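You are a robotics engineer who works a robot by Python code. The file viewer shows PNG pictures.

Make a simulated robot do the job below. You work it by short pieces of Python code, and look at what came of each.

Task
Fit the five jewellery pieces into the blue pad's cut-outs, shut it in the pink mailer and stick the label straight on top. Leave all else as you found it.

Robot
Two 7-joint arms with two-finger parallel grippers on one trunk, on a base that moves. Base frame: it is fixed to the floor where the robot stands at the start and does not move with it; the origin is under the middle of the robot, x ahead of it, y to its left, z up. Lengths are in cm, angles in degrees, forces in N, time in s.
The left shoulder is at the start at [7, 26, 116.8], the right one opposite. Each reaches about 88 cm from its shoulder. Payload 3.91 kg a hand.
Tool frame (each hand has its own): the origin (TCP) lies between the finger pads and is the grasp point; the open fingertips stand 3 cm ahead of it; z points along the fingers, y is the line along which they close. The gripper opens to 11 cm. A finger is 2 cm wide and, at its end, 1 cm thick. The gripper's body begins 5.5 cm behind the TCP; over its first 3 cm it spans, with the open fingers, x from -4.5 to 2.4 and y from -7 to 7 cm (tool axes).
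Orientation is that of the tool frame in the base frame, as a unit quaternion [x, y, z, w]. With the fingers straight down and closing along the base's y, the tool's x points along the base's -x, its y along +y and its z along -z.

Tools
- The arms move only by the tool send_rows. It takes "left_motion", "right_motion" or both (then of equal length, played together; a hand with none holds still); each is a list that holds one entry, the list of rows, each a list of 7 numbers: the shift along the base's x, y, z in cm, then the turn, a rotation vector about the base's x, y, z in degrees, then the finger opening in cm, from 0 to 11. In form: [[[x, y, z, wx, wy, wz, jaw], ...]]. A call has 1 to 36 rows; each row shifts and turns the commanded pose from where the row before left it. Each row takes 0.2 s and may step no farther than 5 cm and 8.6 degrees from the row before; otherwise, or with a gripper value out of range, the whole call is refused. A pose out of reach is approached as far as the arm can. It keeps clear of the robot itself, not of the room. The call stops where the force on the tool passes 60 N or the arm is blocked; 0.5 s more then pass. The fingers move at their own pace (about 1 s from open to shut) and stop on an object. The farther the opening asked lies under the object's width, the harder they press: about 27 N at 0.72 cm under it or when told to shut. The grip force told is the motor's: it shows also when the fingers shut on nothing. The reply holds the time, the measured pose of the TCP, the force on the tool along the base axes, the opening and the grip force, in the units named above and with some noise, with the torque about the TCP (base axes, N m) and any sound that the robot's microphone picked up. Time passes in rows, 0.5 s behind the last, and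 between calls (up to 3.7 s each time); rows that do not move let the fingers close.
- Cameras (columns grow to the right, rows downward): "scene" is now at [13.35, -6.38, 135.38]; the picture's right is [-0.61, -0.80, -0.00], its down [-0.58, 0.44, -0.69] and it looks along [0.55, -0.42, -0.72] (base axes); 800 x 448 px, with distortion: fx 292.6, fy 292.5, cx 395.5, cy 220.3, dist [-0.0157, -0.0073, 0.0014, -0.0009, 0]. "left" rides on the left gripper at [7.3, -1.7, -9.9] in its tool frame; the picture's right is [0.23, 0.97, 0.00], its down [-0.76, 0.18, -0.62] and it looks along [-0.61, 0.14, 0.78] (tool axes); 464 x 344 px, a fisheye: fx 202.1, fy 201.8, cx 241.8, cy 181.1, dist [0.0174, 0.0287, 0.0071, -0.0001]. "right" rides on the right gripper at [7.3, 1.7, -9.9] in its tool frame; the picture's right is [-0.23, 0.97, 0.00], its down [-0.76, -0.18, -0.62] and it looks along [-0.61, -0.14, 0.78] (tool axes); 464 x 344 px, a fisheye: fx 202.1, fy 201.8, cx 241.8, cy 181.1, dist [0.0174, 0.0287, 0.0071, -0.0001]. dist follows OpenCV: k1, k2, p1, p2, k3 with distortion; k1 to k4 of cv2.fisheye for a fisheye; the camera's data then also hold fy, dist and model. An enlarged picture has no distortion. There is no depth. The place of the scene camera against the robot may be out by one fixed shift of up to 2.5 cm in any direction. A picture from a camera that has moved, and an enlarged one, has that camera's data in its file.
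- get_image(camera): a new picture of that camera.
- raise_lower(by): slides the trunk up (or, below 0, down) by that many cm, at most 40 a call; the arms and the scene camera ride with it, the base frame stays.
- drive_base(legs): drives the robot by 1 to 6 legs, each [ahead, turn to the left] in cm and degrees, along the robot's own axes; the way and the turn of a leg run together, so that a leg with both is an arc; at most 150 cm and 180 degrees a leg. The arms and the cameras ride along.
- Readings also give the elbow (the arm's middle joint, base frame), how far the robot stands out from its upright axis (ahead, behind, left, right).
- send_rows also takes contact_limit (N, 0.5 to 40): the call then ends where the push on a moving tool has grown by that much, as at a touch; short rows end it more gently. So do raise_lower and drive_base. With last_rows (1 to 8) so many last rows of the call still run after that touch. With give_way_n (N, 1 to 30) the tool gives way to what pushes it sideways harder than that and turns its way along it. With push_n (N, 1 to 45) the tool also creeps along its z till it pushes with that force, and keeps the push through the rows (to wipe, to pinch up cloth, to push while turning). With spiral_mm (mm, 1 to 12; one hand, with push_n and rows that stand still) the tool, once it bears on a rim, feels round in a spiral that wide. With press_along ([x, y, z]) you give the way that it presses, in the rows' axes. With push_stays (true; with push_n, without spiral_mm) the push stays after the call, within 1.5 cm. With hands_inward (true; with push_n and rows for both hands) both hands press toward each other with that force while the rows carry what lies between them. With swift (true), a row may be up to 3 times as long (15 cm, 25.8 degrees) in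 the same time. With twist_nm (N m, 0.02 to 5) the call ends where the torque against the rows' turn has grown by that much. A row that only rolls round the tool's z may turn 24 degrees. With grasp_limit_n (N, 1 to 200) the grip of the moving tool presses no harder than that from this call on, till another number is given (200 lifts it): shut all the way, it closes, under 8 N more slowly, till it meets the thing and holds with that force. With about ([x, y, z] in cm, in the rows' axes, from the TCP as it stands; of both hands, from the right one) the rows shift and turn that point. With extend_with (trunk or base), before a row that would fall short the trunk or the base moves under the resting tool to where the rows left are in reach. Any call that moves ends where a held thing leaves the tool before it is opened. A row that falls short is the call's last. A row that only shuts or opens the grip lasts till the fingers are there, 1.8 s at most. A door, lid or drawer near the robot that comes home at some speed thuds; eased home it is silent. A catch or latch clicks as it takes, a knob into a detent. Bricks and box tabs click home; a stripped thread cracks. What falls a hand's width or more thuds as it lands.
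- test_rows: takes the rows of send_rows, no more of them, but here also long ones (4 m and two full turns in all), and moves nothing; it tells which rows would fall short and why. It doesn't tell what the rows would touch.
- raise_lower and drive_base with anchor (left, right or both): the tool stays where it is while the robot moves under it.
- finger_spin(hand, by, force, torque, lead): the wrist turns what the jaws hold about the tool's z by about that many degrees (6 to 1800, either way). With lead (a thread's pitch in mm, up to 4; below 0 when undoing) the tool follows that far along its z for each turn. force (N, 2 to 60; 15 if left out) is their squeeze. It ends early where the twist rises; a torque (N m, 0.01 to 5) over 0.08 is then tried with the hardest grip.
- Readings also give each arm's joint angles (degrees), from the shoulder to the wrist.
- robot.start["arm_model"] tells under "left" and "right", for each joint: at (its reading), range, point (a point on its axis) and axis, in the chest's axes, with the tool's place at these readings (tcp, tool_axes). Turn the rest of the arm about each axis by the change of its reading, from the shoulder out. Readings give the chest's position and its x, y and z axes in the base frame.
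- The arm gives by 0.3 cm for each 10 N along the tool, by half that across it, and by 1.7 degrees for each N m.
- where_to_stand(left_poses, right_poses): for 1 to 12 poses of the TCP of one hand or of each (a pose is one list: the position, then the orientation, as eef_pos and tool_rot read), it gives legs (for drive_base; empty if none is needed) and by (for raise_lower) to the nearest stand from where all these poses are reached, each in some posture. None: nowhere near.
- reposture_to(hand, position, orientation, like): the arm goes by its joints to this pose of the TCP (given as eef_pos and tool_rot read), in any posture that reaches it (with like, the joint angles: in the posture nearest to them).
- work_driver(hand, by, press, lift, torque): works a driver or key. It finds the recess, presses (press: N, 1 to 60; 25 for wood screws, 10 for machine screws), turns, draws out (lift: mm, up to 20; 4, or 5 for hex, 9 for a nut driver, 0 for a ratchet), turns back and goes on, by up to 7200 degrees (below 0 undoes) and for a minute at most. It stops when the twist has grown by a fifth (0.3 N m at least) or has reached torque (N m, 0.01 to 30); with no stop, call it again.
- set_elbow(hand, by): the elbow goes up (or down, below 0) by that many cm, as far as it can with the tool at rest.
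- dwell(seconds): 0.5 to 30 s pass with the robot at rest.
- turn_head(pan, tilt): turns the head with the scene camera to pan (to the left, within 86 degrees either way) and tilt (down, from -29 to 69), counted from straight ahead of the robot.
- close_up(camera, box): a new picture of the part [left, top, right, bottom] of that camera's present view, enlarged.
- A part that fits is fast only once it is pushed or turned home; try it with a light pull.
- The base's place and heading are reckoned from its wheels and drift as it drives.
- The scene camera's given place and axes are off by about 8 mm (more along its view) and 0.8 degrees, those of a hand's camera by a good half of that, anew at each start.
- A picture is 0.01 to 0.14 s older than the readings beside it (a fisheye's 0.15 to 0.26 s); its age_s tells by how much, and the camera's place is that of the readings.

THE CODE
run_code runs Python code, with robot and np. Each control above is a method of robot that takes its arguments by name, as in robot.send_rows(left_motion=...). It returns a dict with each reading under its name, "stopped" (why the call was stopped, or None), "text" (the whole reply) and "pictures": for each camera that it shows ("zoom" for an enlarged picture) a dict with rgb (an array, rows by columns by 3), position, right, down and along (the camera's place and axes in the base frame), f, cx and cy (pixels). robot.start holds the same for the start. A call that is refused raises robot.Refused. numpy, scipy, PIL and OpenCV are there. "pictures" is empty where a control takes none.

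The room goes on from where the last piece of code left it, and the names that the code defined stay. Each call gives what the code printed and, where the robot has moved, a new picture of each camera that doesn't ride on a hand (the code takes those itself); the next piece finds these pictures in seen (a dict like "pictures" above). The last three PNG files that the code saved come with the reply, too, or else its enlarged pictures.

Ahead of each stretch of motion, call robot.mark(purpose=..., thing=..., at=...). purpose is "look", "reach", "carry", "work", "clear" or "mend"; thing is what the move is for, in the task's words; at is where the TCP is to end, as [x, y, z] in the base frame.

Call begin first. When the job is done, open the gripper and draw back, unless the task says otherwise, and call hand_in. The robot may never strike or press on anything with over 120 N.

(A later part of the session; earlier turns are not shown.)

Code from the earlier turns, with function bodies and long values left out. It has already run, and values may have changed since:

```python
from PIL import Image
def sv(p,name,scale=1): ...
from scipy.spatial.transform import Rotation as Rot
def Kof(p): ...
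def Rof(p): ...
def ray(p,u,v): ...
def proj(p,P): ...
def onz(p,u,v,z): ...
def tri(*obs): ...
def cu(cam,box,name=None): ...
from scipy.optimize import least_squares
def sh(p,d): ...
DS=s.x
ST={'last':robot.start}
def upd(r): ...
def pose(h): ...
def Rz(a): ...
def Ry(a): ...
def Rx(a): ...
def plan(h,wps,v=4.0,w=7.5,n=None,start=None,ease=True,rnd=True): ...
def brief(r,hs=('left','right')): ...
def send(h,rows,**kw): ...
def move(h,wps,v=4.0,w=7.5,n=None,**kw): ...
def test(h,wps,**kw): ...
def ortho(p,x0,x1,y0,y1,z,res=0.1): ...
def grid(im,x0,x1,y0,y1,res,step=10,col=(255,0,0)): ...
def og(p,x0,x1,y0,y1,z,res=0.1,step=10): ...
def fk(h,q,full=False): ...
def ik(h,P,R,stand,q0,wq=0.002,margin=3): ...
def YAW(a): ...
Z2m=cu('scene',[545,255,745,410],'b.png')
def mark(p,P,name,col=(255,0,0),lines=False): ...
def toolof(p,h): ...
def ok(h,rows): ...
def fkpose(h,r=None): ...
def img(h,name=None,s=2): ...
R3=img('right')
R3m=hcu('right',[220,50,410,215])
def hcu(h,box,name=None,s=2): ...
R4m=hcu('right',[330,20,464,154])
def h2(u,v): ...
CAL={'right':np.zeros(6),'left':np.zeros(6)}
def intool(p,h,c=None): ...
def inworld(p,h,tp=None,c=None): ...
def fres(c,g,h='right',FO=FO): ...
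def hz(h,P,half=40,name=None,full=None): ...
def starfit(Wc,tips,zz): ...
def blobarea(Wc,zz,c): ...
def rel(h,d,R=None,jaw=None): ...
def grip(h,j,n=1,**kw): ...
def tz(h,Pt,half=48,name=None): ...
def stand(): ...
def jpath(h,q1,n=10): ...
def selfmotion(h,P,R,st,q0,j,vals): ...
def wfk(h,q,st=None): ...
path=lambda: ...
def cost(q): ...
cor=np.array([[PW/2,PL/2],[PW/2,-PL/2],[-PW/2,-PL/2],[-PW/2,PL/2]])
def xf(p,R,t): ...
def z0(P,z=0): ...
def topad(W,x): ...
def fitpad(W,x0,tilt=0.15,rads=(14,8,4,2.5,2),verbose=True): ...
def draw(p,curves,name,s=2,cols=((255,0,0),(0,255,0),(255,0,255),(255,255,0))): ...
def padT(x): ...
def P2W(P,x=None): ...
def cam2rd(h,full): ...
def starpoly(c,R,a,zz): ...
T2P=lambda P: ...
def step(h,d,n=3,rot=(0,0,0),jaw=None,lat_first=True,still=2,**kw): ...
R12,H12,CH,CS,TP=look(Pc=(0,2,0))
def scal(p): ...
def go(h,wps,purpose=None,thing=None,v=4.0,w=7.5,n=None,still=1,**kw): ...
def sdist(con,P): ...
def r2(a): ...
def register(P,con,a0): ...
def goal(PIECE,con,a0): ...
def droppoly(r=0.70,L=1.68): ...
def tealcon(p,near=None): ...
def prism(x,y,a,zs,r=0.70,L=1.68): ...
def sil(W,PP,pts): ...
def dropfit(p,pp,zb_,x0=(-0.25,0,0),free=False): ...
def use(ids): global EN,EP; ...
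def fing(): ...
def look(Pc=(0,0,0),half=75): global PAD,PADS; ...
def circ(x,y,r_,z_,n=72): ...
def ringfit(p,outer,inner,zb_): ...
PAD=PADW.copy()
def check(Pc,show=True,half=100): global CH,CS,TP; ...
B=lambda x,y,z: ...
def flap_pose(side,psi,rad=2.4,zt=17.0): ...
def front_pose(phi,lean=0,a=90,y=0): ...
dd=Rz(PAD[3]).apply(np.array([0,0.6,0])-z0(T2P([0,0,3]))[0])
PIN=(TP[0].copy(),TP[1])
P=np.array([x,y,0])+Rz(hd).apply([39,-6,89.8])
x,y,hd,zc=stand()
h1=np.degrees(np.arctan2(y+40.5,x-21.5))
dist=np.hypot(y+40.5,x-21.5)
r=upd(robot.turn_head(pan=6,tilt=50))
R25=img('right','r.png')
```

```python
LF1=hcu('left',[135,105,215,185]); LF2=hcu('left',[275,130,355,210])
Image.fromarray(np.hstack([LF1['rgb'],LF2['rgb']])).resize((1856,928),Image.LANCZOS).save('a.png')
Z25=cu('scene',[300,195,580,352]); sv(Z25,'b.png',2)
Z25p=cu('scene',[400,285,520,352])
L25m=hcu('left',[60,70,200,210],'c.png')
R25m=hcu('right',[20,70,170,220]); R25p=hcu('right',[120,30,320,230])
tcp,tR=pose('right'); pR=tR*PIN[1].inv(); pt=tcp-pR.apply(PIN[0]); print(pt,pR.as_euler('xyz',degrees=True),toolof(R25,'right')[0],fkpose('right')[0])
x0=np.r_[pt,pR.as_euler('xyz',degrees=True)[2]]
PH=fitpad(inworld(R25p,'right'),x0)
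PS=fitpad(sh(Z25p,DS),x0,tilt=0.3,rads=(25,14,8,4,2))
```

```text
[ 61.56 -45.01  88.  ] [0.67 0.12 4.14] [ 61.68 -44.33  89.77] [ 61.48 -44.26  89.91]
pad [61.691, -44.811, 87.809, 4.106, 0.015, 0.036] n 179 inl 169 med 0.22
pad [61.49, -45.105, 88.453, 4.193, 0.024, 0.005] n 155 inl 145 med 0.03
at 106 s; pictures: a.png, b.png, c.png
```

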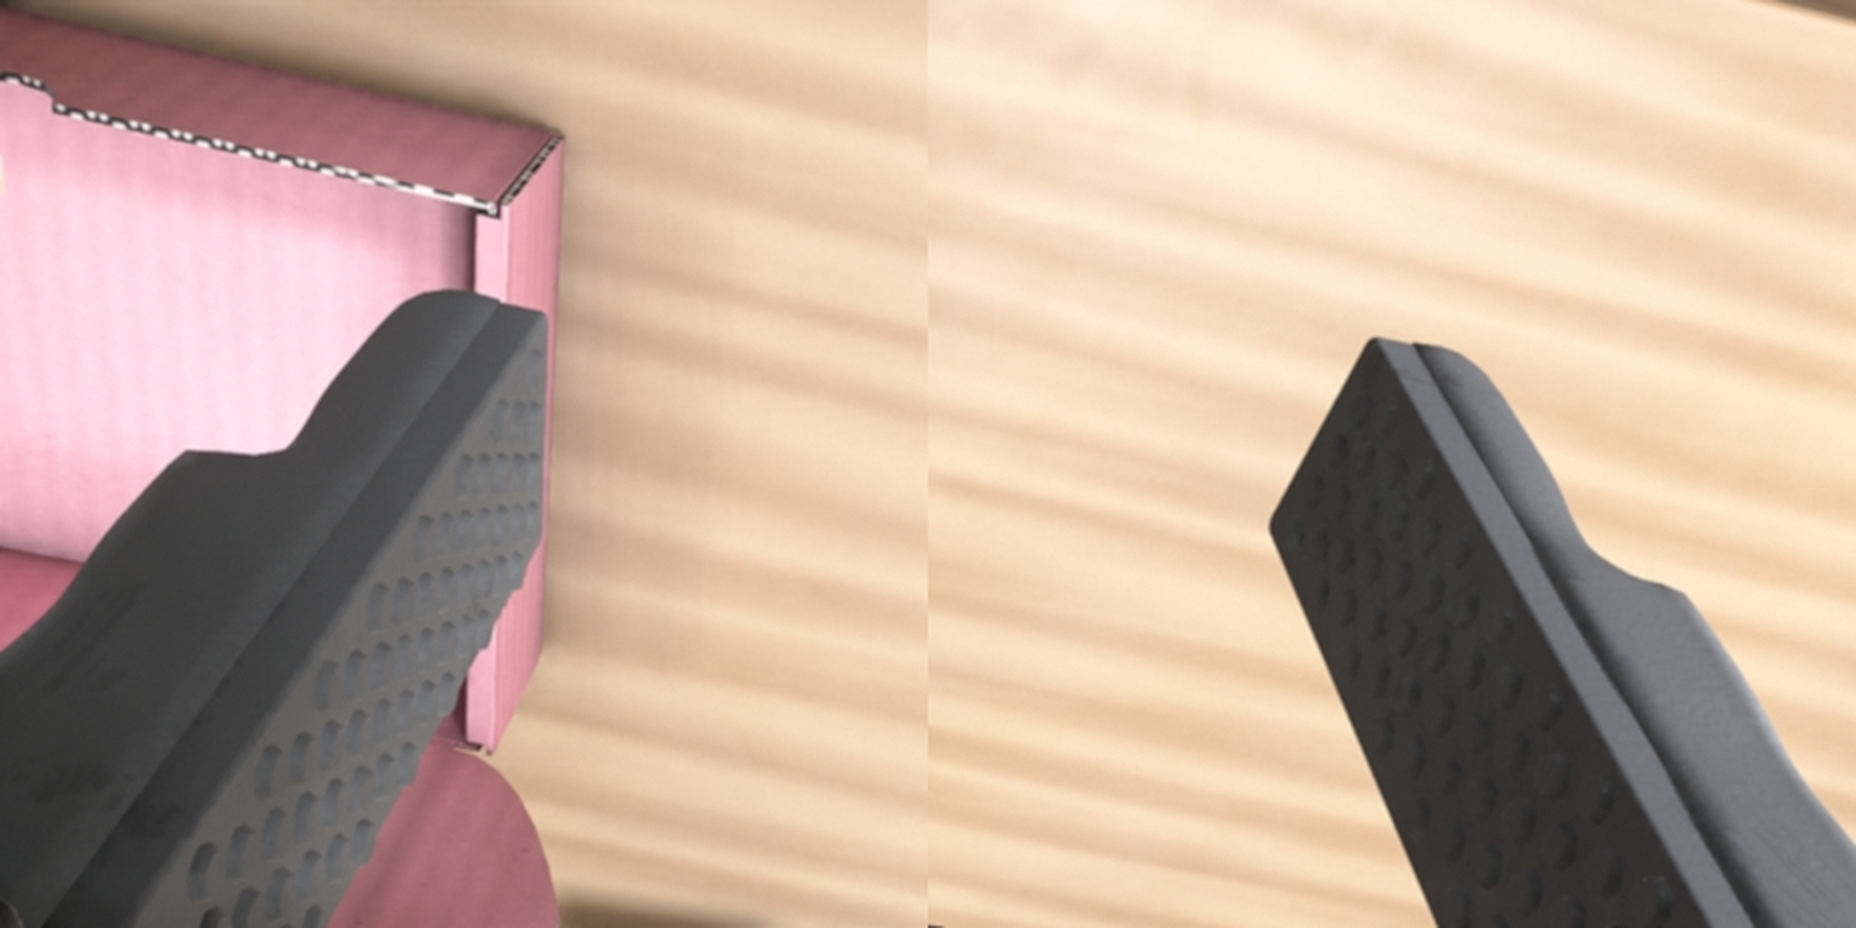

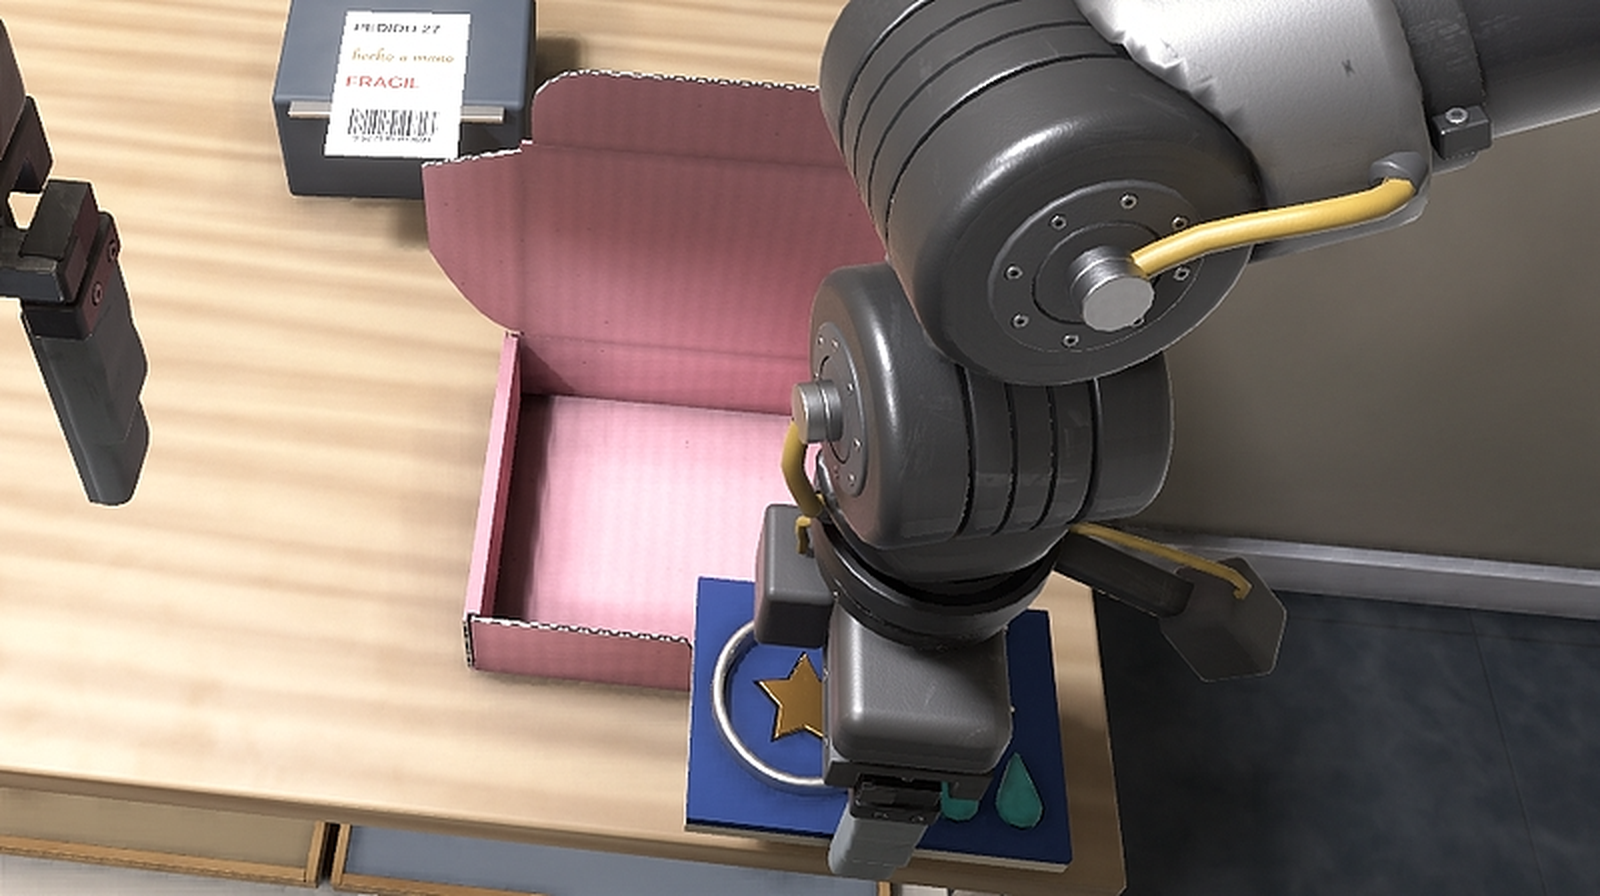

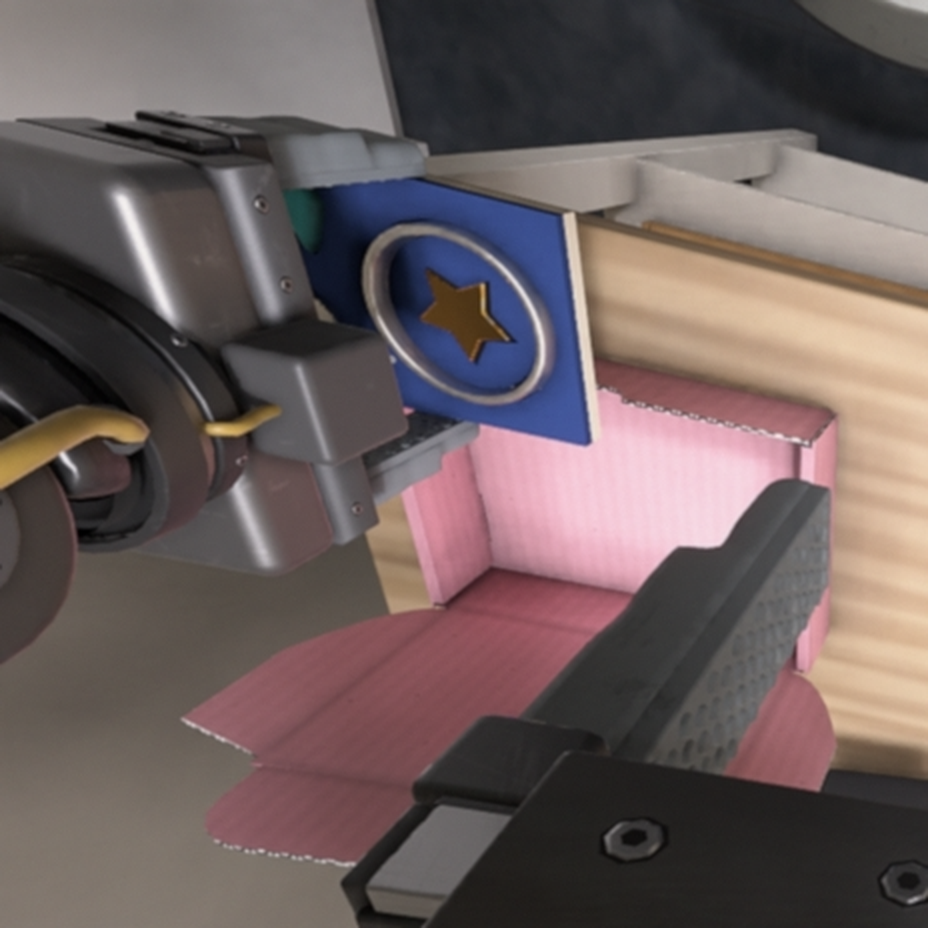

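```python
LFO=[(LF1,1,-1,10.99,h2(549,314)),(LF1,-1,-1,10.99,h2(541,545)),(LF2,1,1,10.99,h2(1373-928,336)),(LF2,-1,1,10.99,h2(1268-928,527))]
GN=['Wd','Wy','Wi','Hw','hx','hz','L','Yl','Yc','At','Ak','Ar','Wf','F']
G0=np.array([6.72,9.75,9.0,4.3,6.6,4.4,13.1,8.9,8.6,11.4,5.3,12.6,3.9,4.0])
def lidT(G,th): return np.array([G['hx'],0,G['hz']]),np.array([-np.cos(np.radians(th)),0,np.sin(np.radians(th))]),np.array([-np.sin(np.radians(th)),0,-np.cos(np.radians(th))])
def sflap(G,th,s_,psi,al,out):
    o,u,n=lidT(G,th); return o+al*u+np.array([0,s_*(G['Yc']+out*np.cos(np.radians(psi))),0])+out*np.sin(np.radians(psi))*n
def fflap(G,th,phi,y,out):
    o,u,n=lidT(G,th); return o+G['L']*u+[0,y,0]+out*(np.cos(np.radians(phi))*u+np.sin(np.radians(phi))*n)
def keypts(G,th,pl,pr,phi):
    K={}
    for nm,s_,ps in (('L',1,pl),('R',-1,pr)):
        K['F'+nm+'t']=[-G['Wd'],s_*G['Wy'],G['Hw']];K['F'+nm+'b']=[-G['Wd'],s_*G['Wy'],0.1];K['B'+nm+'t']=[G['Wd'],s_*G['Wy'],G['Hw']];K['B'+nm+'b']=[G['Wd'],s_*G['Wy'],0.1]
        K['B'+nm+'f']=[G['Wd']-.25,s_*G['Wi'],0.25]
        K['tip'+nm]=sflap(G,th,s_,ps,G['At'],G['Wf']);K['knee'+nm]=sflap(G,th,s_,ps,G['Ak'],G['Wf']);K['root'+nm]=sflap(G,th,s_,ps,G['Ar'],0);K['lid'+nm]=fflap(G,th,phi,s_*G['Yl'],0)
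        K['ff'+nm]=fflap(G,th,phi,s_*7,G['F'])
    return {k:np.array(v,float) for k,v in K.items()}
def wire(G,th,pl,pr,phi):
    K=keypts(G,th,pl,pr,phi); c=[np.array([K[k] for k in ('FLt','BLt','BRt','FRt')]),np.array([K[k] for k in ('FLb','BLb','BRb','FRb')])]
    for nm,s_,ps in (('L',1,pl),('R',-1,pr)): c.append(np.array([sflap(G,th,s_,ps,0,0),K['root'+nm],K['tip'+nm],K['knee'+nm],sflap(G,th,s_,ps,2.3,2.6)]))
    c.append(np.array([fflap(G,th,phi,y_,o_) for y_,o_ in ((8.7,0),(8.7,2.3),(7,G['F']),(-7,G['F']),(-8.7,2.3),(-8.7,0))])); return c
def camcorr(p,c):
    q=xf(p,Rot.from_rotvec(np.radians(c[3:])),np.zeros(3)); q['position']=np.array(p['position'])+c[:3]; return q
OB={'Z25':dict(FLt=(465,613),FLb=(467,666),BLt=(506,334),BLf=(521,393),tipL=(424,164),kneeL=(428,250),rootL=(522,149),lidL=(525,142)),
'L25':dict(BRt=(434,609),BRf=(492,567),tipR=(183,720),kneeR=(276,654),rootR=(255,753),lidR=(254,765),FLb=(837,414),FLt=(815,443),BLt=(808,672)),
'Z2':dict(FLt=(487,706),FLb=(428,760),BLt=(336,336),BLb=(293,398),BRt=(862,374),BRf=(787,434),FRt=(1124,766),tipL=(377,160),kneeL=(315,250),rootL=(514,143),lidL=(520,134),lidR=(1082,171),rootR=(1077,176),tipR=(1169,210),kneeR=(1055,299)),
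'R3':dict(FLb=(481,216),FLt=(532,221),FRt=(66,381),BLt=(509,531),BRt=(138,627),BLf=(457,493),tipR=(92,777),lidR=(184,787),tipL=(741,626),kneeL=(643,558)),
'R4':dict(FRt=(802,436),tipR=(815,467),lidR=(822,769),rootR=(786,757),kneeR=(467,529),BRb=(237,657),BRt=(310,660)),
'R25':dict(BRt=(139,278),BRf=(201,264))}
LN={'Z25':[(580,73),(800,88)],'L25':[(330,861),(250,851)],'Z2':[(640,60),(900,71),(1100,84)]}
def avgpose(h,p):
    st=p['st']; t,R=toolof(p,h); return (t+[-0.12,0,0.1]+np.array(st[h+'_eef_pos'])+fkpose(h,st)[0])/3,R
def hw(p,c=None): return inworld(p,p['hand'],avgpose(p['hand'],p),c)
PHx=PH.copy(); PHx[:3]+=avgpose('right',R25)[0]-toolof(R25,'right')[0]
padc=P2W(z0(cor+[0,0.025]),PHx); padS=proj(sh(Z25p,DS),P2W(z0(cor+[0,0.025]),PS))
def bw(b,P): return np.array([b[0],b[1],80.0])+Rz(b[2]).apply(P)
def linres(W,A_,B_,pts):
    a,b=proj(W,[A_,B_]); n=np.array([b[1]-a[1],a[0]-b[0]]); n/=np.linalg.norm(n); return (np.array([h2(*p) for p in pts])-a)@n
def f(x,pr=False):
    G=dict(zip(GN,x[:14])); K=keypts(G,*x[14:18]); b=x[18:21]; cS,cL,c2,b3,t4=x[21:27],x[27:33],x[33:39],x[39:42],x[42:45]
    cams={'Z25':(camcorr(sh(Z25,DS),cS),b),'L25':(hw(L25m,cL),b),'Z2':(camcorr(sh(Z2m,DS),c2),b),'R3':(hw(R3m),b3),'R4':(sh(hw(R4m),t4),b3),'R25':(hw(R25),b)}
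    res=[]
    for k,o in OB.items():
        W,bb=cams[k]; e=(proj(W,bw(bb,[K[n] for n in o]))-[h2(*v) for v in o.values()]); res.append(e.ravel()/1.2)
        if pr: print(k,dict(zip(o,e.round(1).tolist())))
        if k in LN: res.append(linres(W,bw(bb,K['ffL']),bw(bb,K['ffR']),LN[k]))
    res+=[(proj(camcorr(sh(Z25p,DS),cS),padc)-padS).ravel()/3,(proj(cams['L25'][0],padc[[0,3]])-[h2(587,446),h2(562,213)]).ravel()/1.5,fres(cL,[.973,.064,3],'left',LFO),cL/.4,cS/[1,1,1,.6,.6,.6],c2/[1.5,1.5,1,.6,.6,1.5],t4/.12]
    return np.concatenate(res)
R3m['st']=R3['st']
s=least_squares(f,np.r_[G0,90,5,0,10,70.5,-37,4.4,np.zeros(18),70.4,-37.2,4.4,0,0,0],loss='soft_l1'); f(s.x,True)
G=dict(zip(GN,s.x[:14])); ANG=s.x[14:18].copy(); BX=s.x[18:21].copy(); CSC=s.x[21:27].copy(); CAL['left']=s.x[27:33].copy()
print({k:round(v,2) for k,v in G.items()},ANG,BX,CSC,CAL['left'],s.x[39:45])
def sw(p): return camcorr(sh(p,DS),CSC)
def dbox(W,name,ang=None,b=None,s=2): draw(W,[[],[bw(BX if b is None else b,c) for c in wire(G,*(ANG if ang is None else ang))]],name,s)
dbox(sw(Z25),'a.png'); dbox(hw(L25m),'b.png'); dbox(hw(R25m),'c.png')
```

```text
Z25 {'FLt': [-0.8, 2.7], 'FLb': [0.3, 0.3], 'BLt': [-0.1, -1.1], 'BLf': [-0.1, -0.5], 'tipL': [-0.3, 0.3], 'kneeL': [1.4, -0.3], 'rootL': [-0.4, 0.2], 'lidL': [-0.6, 0.1]}
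L25 {'BRt': [-0.6, -1.9], 'BRf': [0.7, -0.4], 'tipR': [-0.3, 0.6], 'kneeR': [4.4, -1.3], 'rootR': [1.5, 1.9], 'lidR': [-0.9, -0.5], 'FLb': [0.1, -0.0], 'FLt': [-0.8, 0.1], 'BLt': [-0.5, 0.7]}
Z2 {'FLt': [0.1, 1.7], 'FLb': [-0.7, -0.7], 'BLt': [0.7, 0.6], 'BLb': [0.1, -0.8], 'BRt': [1.3, 0.2], 'BRf': [-2.1, 1.0], 'FRt': [-0.0, -1.1], 'tipL': [-0.2, 0.1], 'kneeL': [0.2, 0.3], 'rootL': [-1.0, -0.3], 'lidL': [0.6, 0.3], 'lidR': [0.5, -0.8], 'rootR': [-0.1, 0.8], 'tipR': [0.0, -0.7], 'kneeR': [-0.2, -0.2]}
R3 {'FLb': [-0.9, -0.4], 'FLt': [-0.2, 0.0], 'FRt': [-0.0, 0.8], 'BLt': [-0.3, -1.3], 'BRt': [1.6, 0.3], 'BLf': [0.6, 1.2], 'tipR': [0.1, -0.3], 'lidR': [-0.4, -1.1], 'tipL': [-0.5, -0.4], 'kneeL': [1.6, 1.0]}
R4 {'FRt': [0.1, 0.6], 'tipR': [-0.0, -0.3], 'lidR': [-0.2, 0.5], 'rootR': [0.3, 0.2], 'kneeR': [0.2, -0.2], 'BRb': [1.2, -1.8], 'BRt': [-3.0, -0.3]}
R25 {'BRt': [-0.4, 0.2], 'BRf': [-4.0, -6.5]}
{'Wd': np.float64(6.64), 'Wy': np.float64(9.66), 'Wi': np.float64(9.01), 'Hw': np.float64(4.67), 'hx': np.float64(6.54), 'hz': np.float64(12.23), 'L': np.float64(5.44), 'Yl': np.float64(8.73), 'Yc': np.float64(8.83), 'At': np.float64(3.63), 'Ak': np.float64(-1.83), 'Ar': np.float64(5.0), 'Wf': np.float64(3.81), 'F': np.float64(4.37)} [90.1   0.19 -1.    3.  ] [ 70.99 -38.61   4.2 ] [-0.39  0.19 -0.22  0.07 -0.24  0.23] [ 0.33 -0.42 -0.77  0.62  0.01  0.25] [ 70.03 -37.4    4.75   0.01  -0.01   0.04]
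at 106 s; pictures: a.png, b.png, c.png
```

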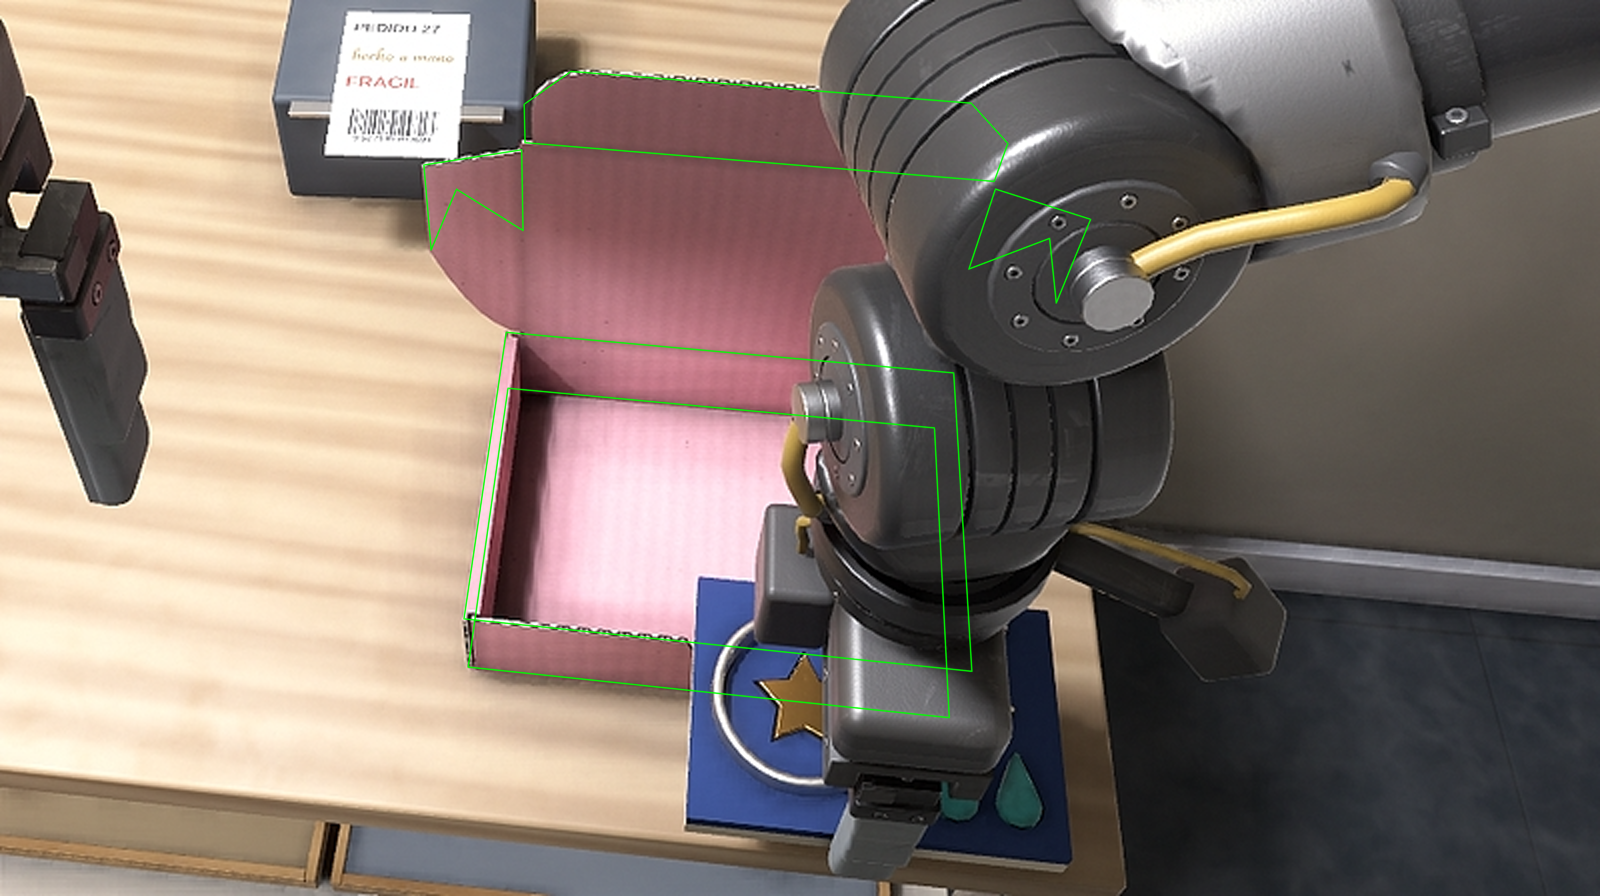

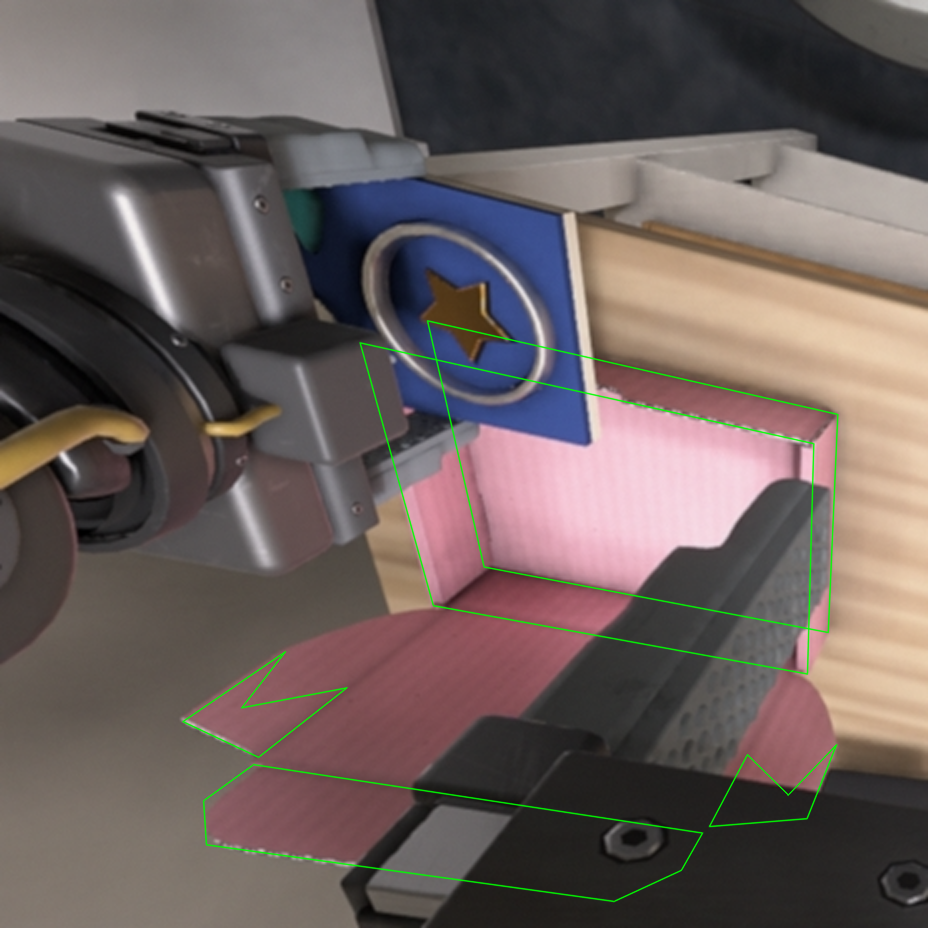

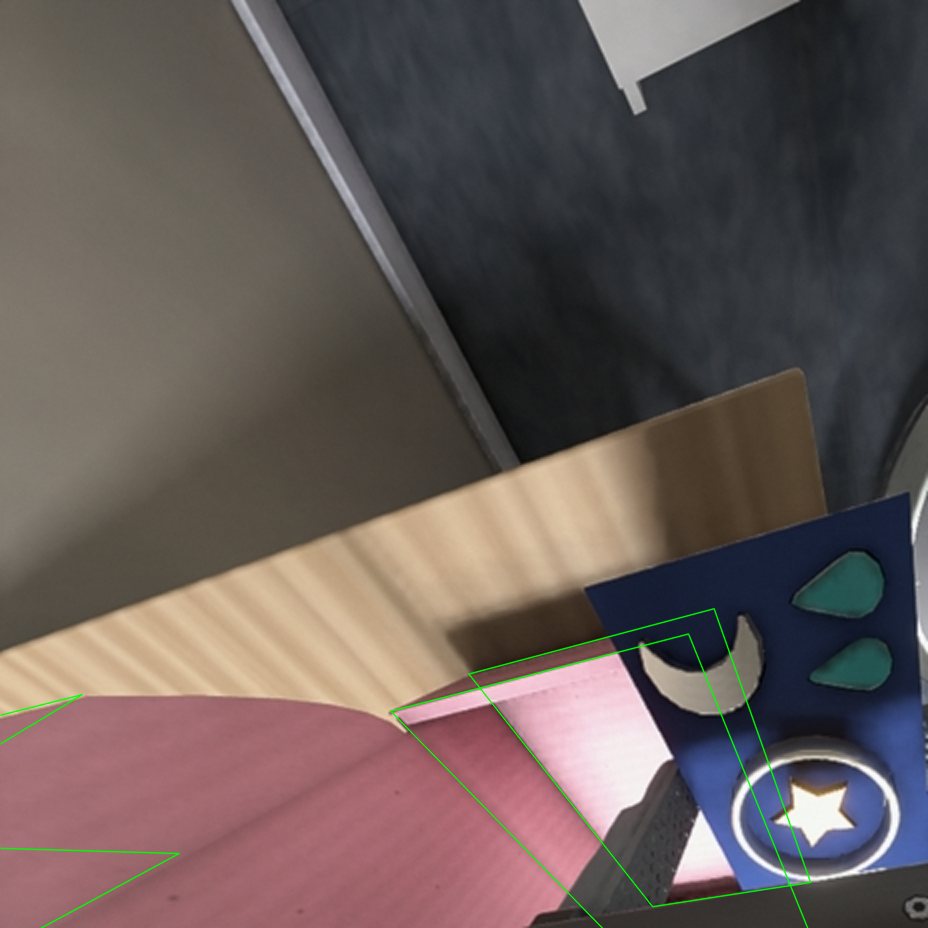

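```python
dz=G['hz']-4.62
for k in ('L','At','Ak','Ar'): G[k]+=dz
G['hz']=4.62; G['Yc']=8.76; G['Wf']+=0.07
go('right',[(bw(BX,[-0.1,0.6,8.7]),YAW(BX[2]-90+0.1),0)],'carry','blue pad',v=3,still=1)
Z26=cu('scene',[340,195,540,335]); dbox(sw(Z26),'a.png')
R26=img('right'); dbox(hw(R26),'b.png')
L26m=hcu('left',[80,80,200,200]); dbox(hw(L26m),'c.png')
print(Rz(-BX[2]).apply(avgpose('right',R26)[0]-bw(BX,[0,0,0])))
```

```text
t 107.1 stopped: None
  right [70.89, -37.95, 88.47] [0.734, -0.68, 0.0, 0.0] F [0.5, -0.7, -0.6] T [-0.01, 0.02, 0.0] jaw 8.75 16.3 q [84.1, -2.0, -111.2, 82.0, -68.4, -3.1, 84.3] elb [68.07, -59.56, 123.85]
  > right joints allow a turn about the tool's z of: [90.0, -270.0]
[-0.05  0.61  8.48]
at 107 s; pictures: scene, a.png, b.png, c.png
```

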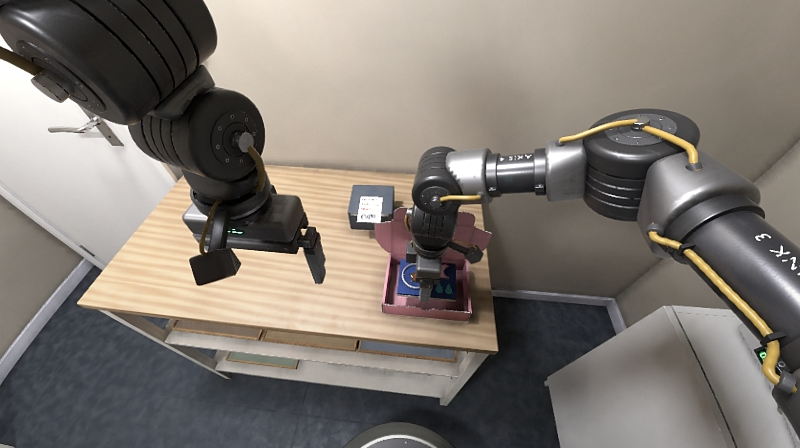

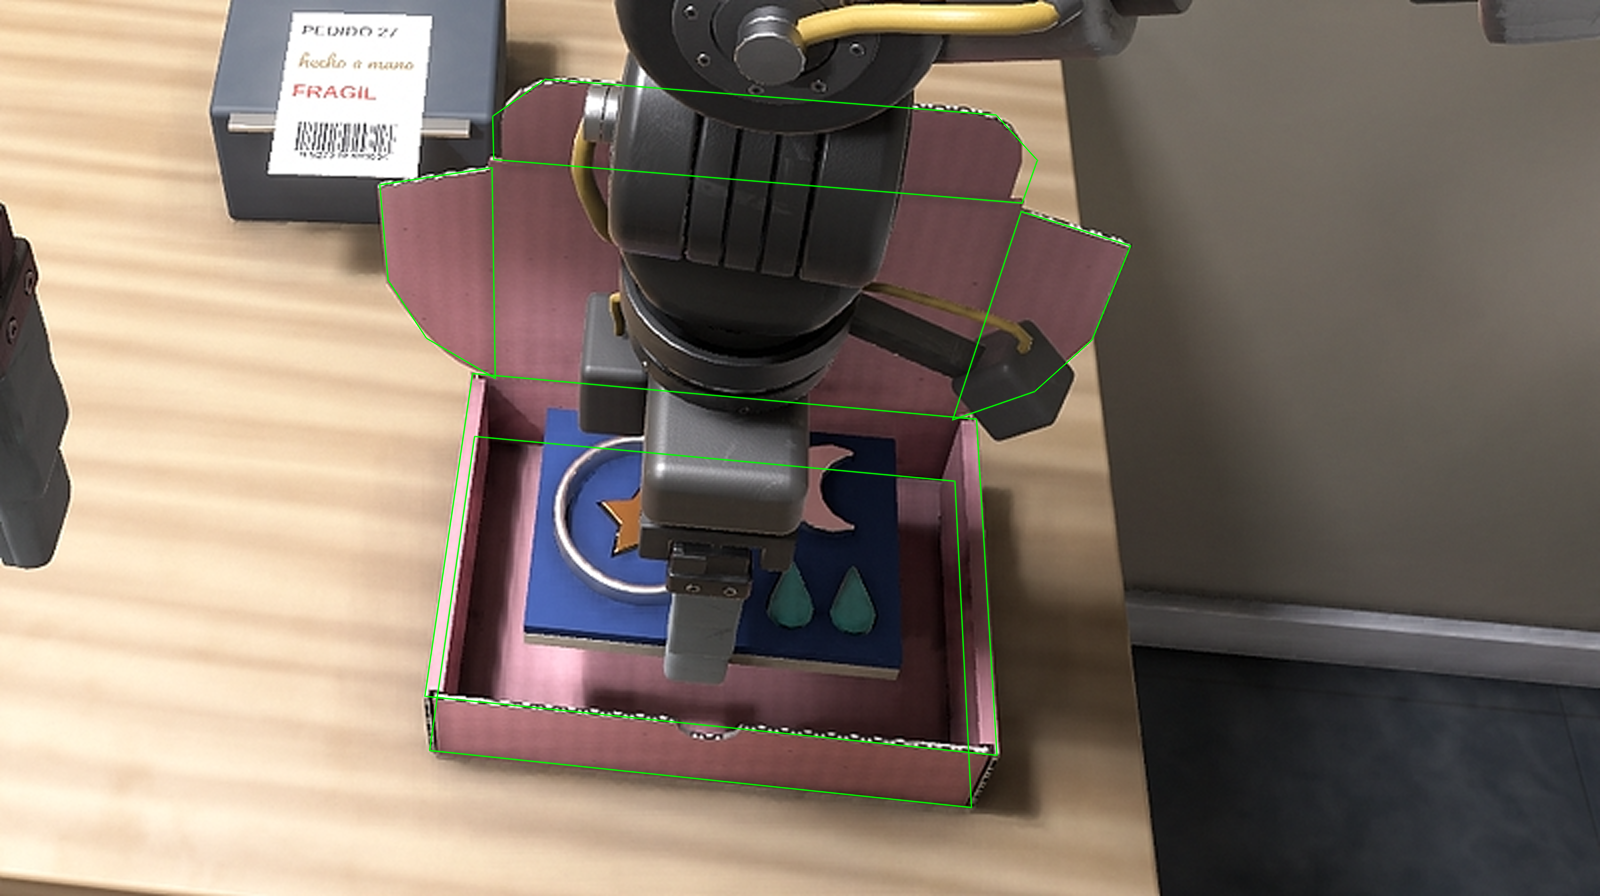

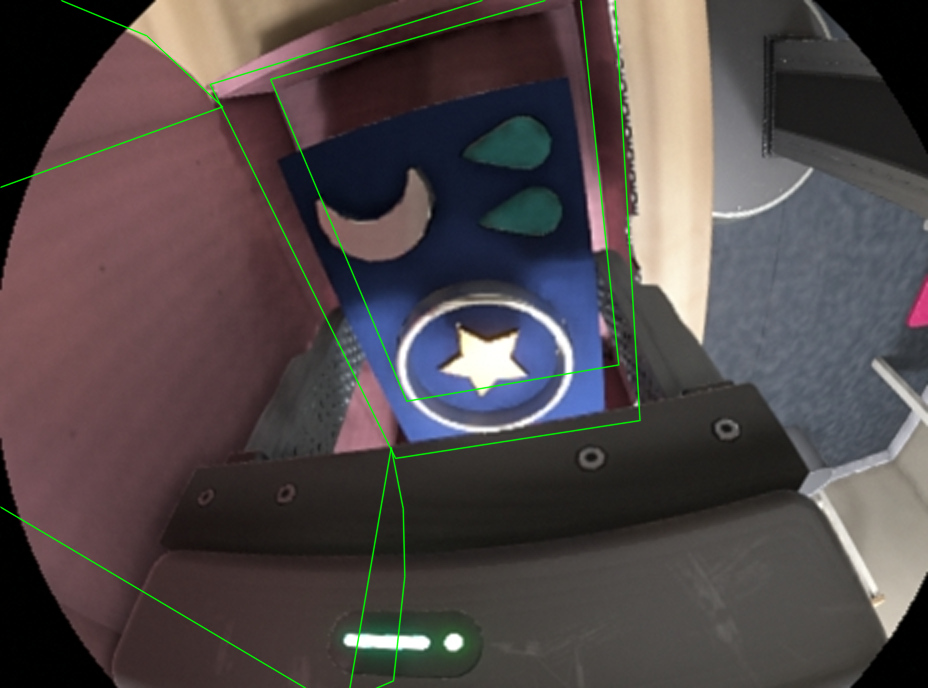

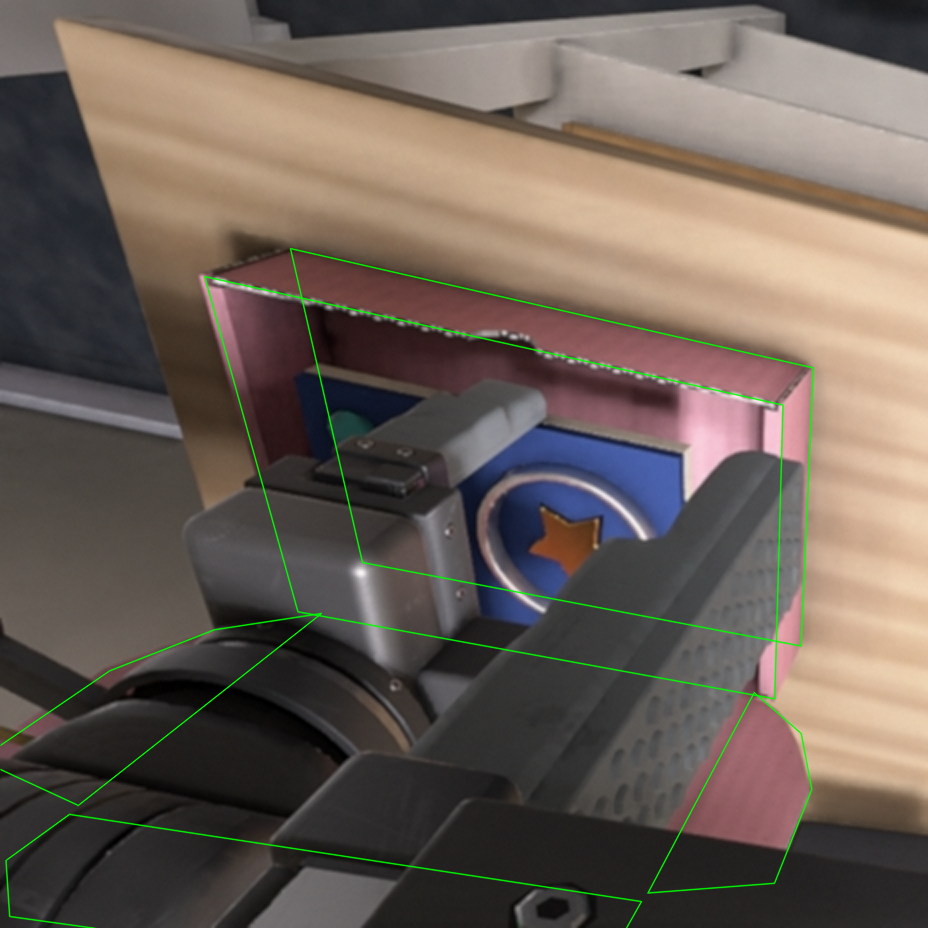

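```python
robot.mark(purpose='carry',thing='blue pad',at=[70.9,-38,83.7])
send('right',[[0,0,-0.5,0,0,0,0]]*8+[[0,0,-0.25,0,0,0,0]]*2+[[0,0,-0.12,0,0,0,0]]*5,contact_limit=3)
Z27=cu('scene',[340,195,540,335]); dbox(sw(Z27),'a.png')
R27=img('right'); dbox(hw(R27),'b.png')
```

```text
t 110.5 stopped: None
  right [70.73, -37.87, 83.64] [0.734, -0.68, 0.0, -0.001] F [-0.4, 1.0, -1.7] T [-0.02, -0.01, 0.02] jaw 8.75 15.4 q [79.4, -3.8, -115.2, 75.9, -63.8, -4.6, 80.7] elb [67.41, -58.46, 120.93]
  > right joints allow a turn about the tool's z of: [100.0, -270.0]
at 111 s; pictures: scene, a.png, b.png
```

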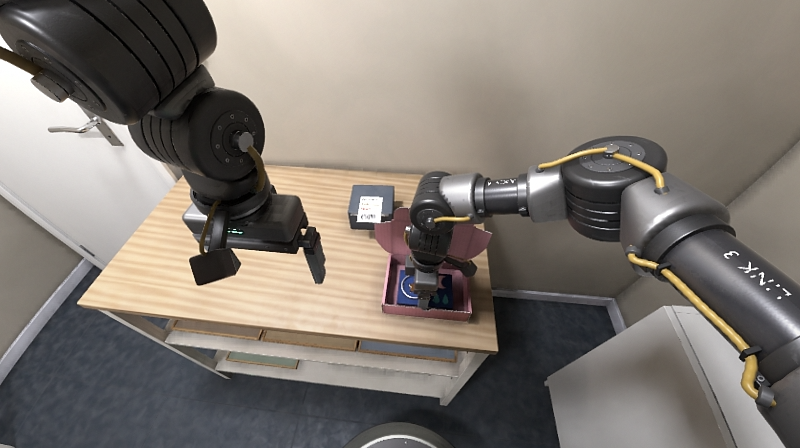

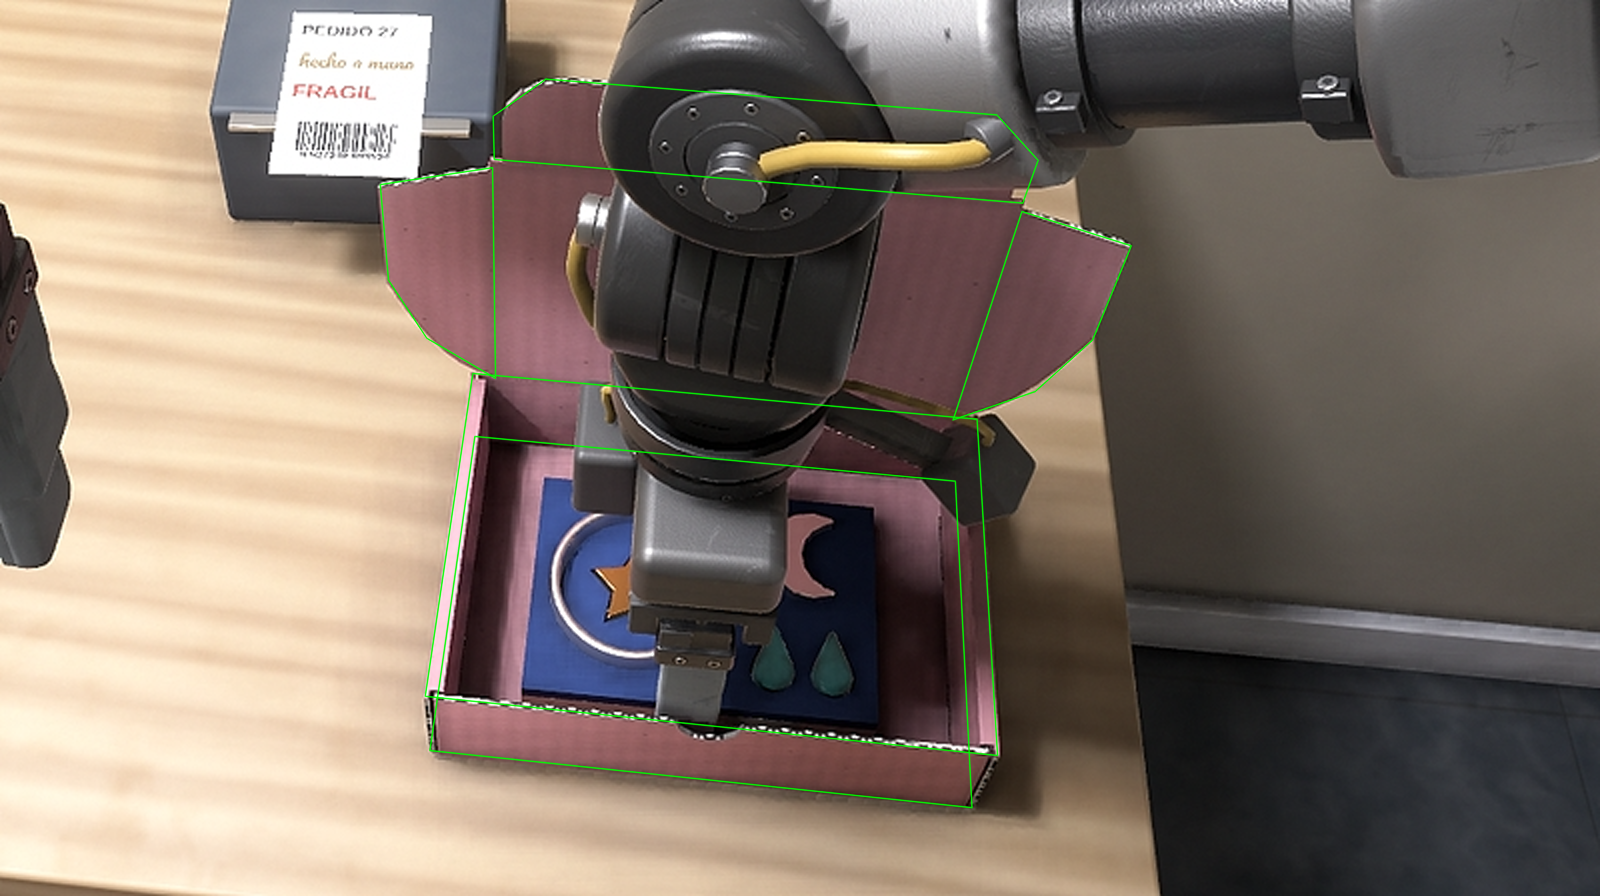

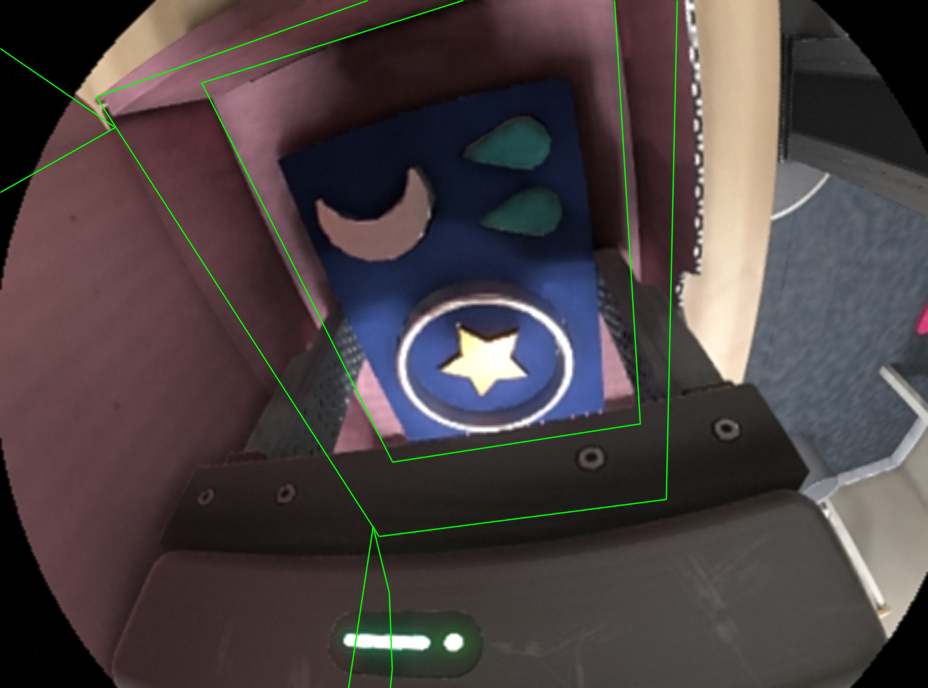

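```python
r=send('right',[[0,0,-0.1,0,0,0,0]]*4,contact_limit=2.5)
R28a=hcu('right',[290,0,380,90],'a.png'); R28b=hcu('right',[30,10,130,110],'b.png')
Wa=hw(R28a); Wb=hw(R28b); toB=lambda P: Rz(-BX[2]).apply(np.array(P)-bw(BX,[0,0,0]))
```

```text
t 111.6 stopped: stopped in row 3 (right hand): the force on the tool changed by as much as was asked; the commanded pose now lies on the row's line, as far along as the tool got
  right [70.73, -37.85, 83.62] [0.734, -0.679, 0.002, 0.001] F [-1.0, -0.3, 0.7] T [-0.11, -0.09, -0.03] jaw 8.75 16.2 q [79.4, -3.9, -115.2, 75.6, -64.0, -4.5, 80.7] elb [67.04, -58.41, 120.96]
  > right joints allow a turn about the tool's z of: [100.0, -270.0]
  > stopped in row 3 (right hand): the force on the tool changed by as much as was asked; the commanded pose now lies on the row's line, as far along as the tool got
at 112 s; pictures: scene, a.png, b.png
```

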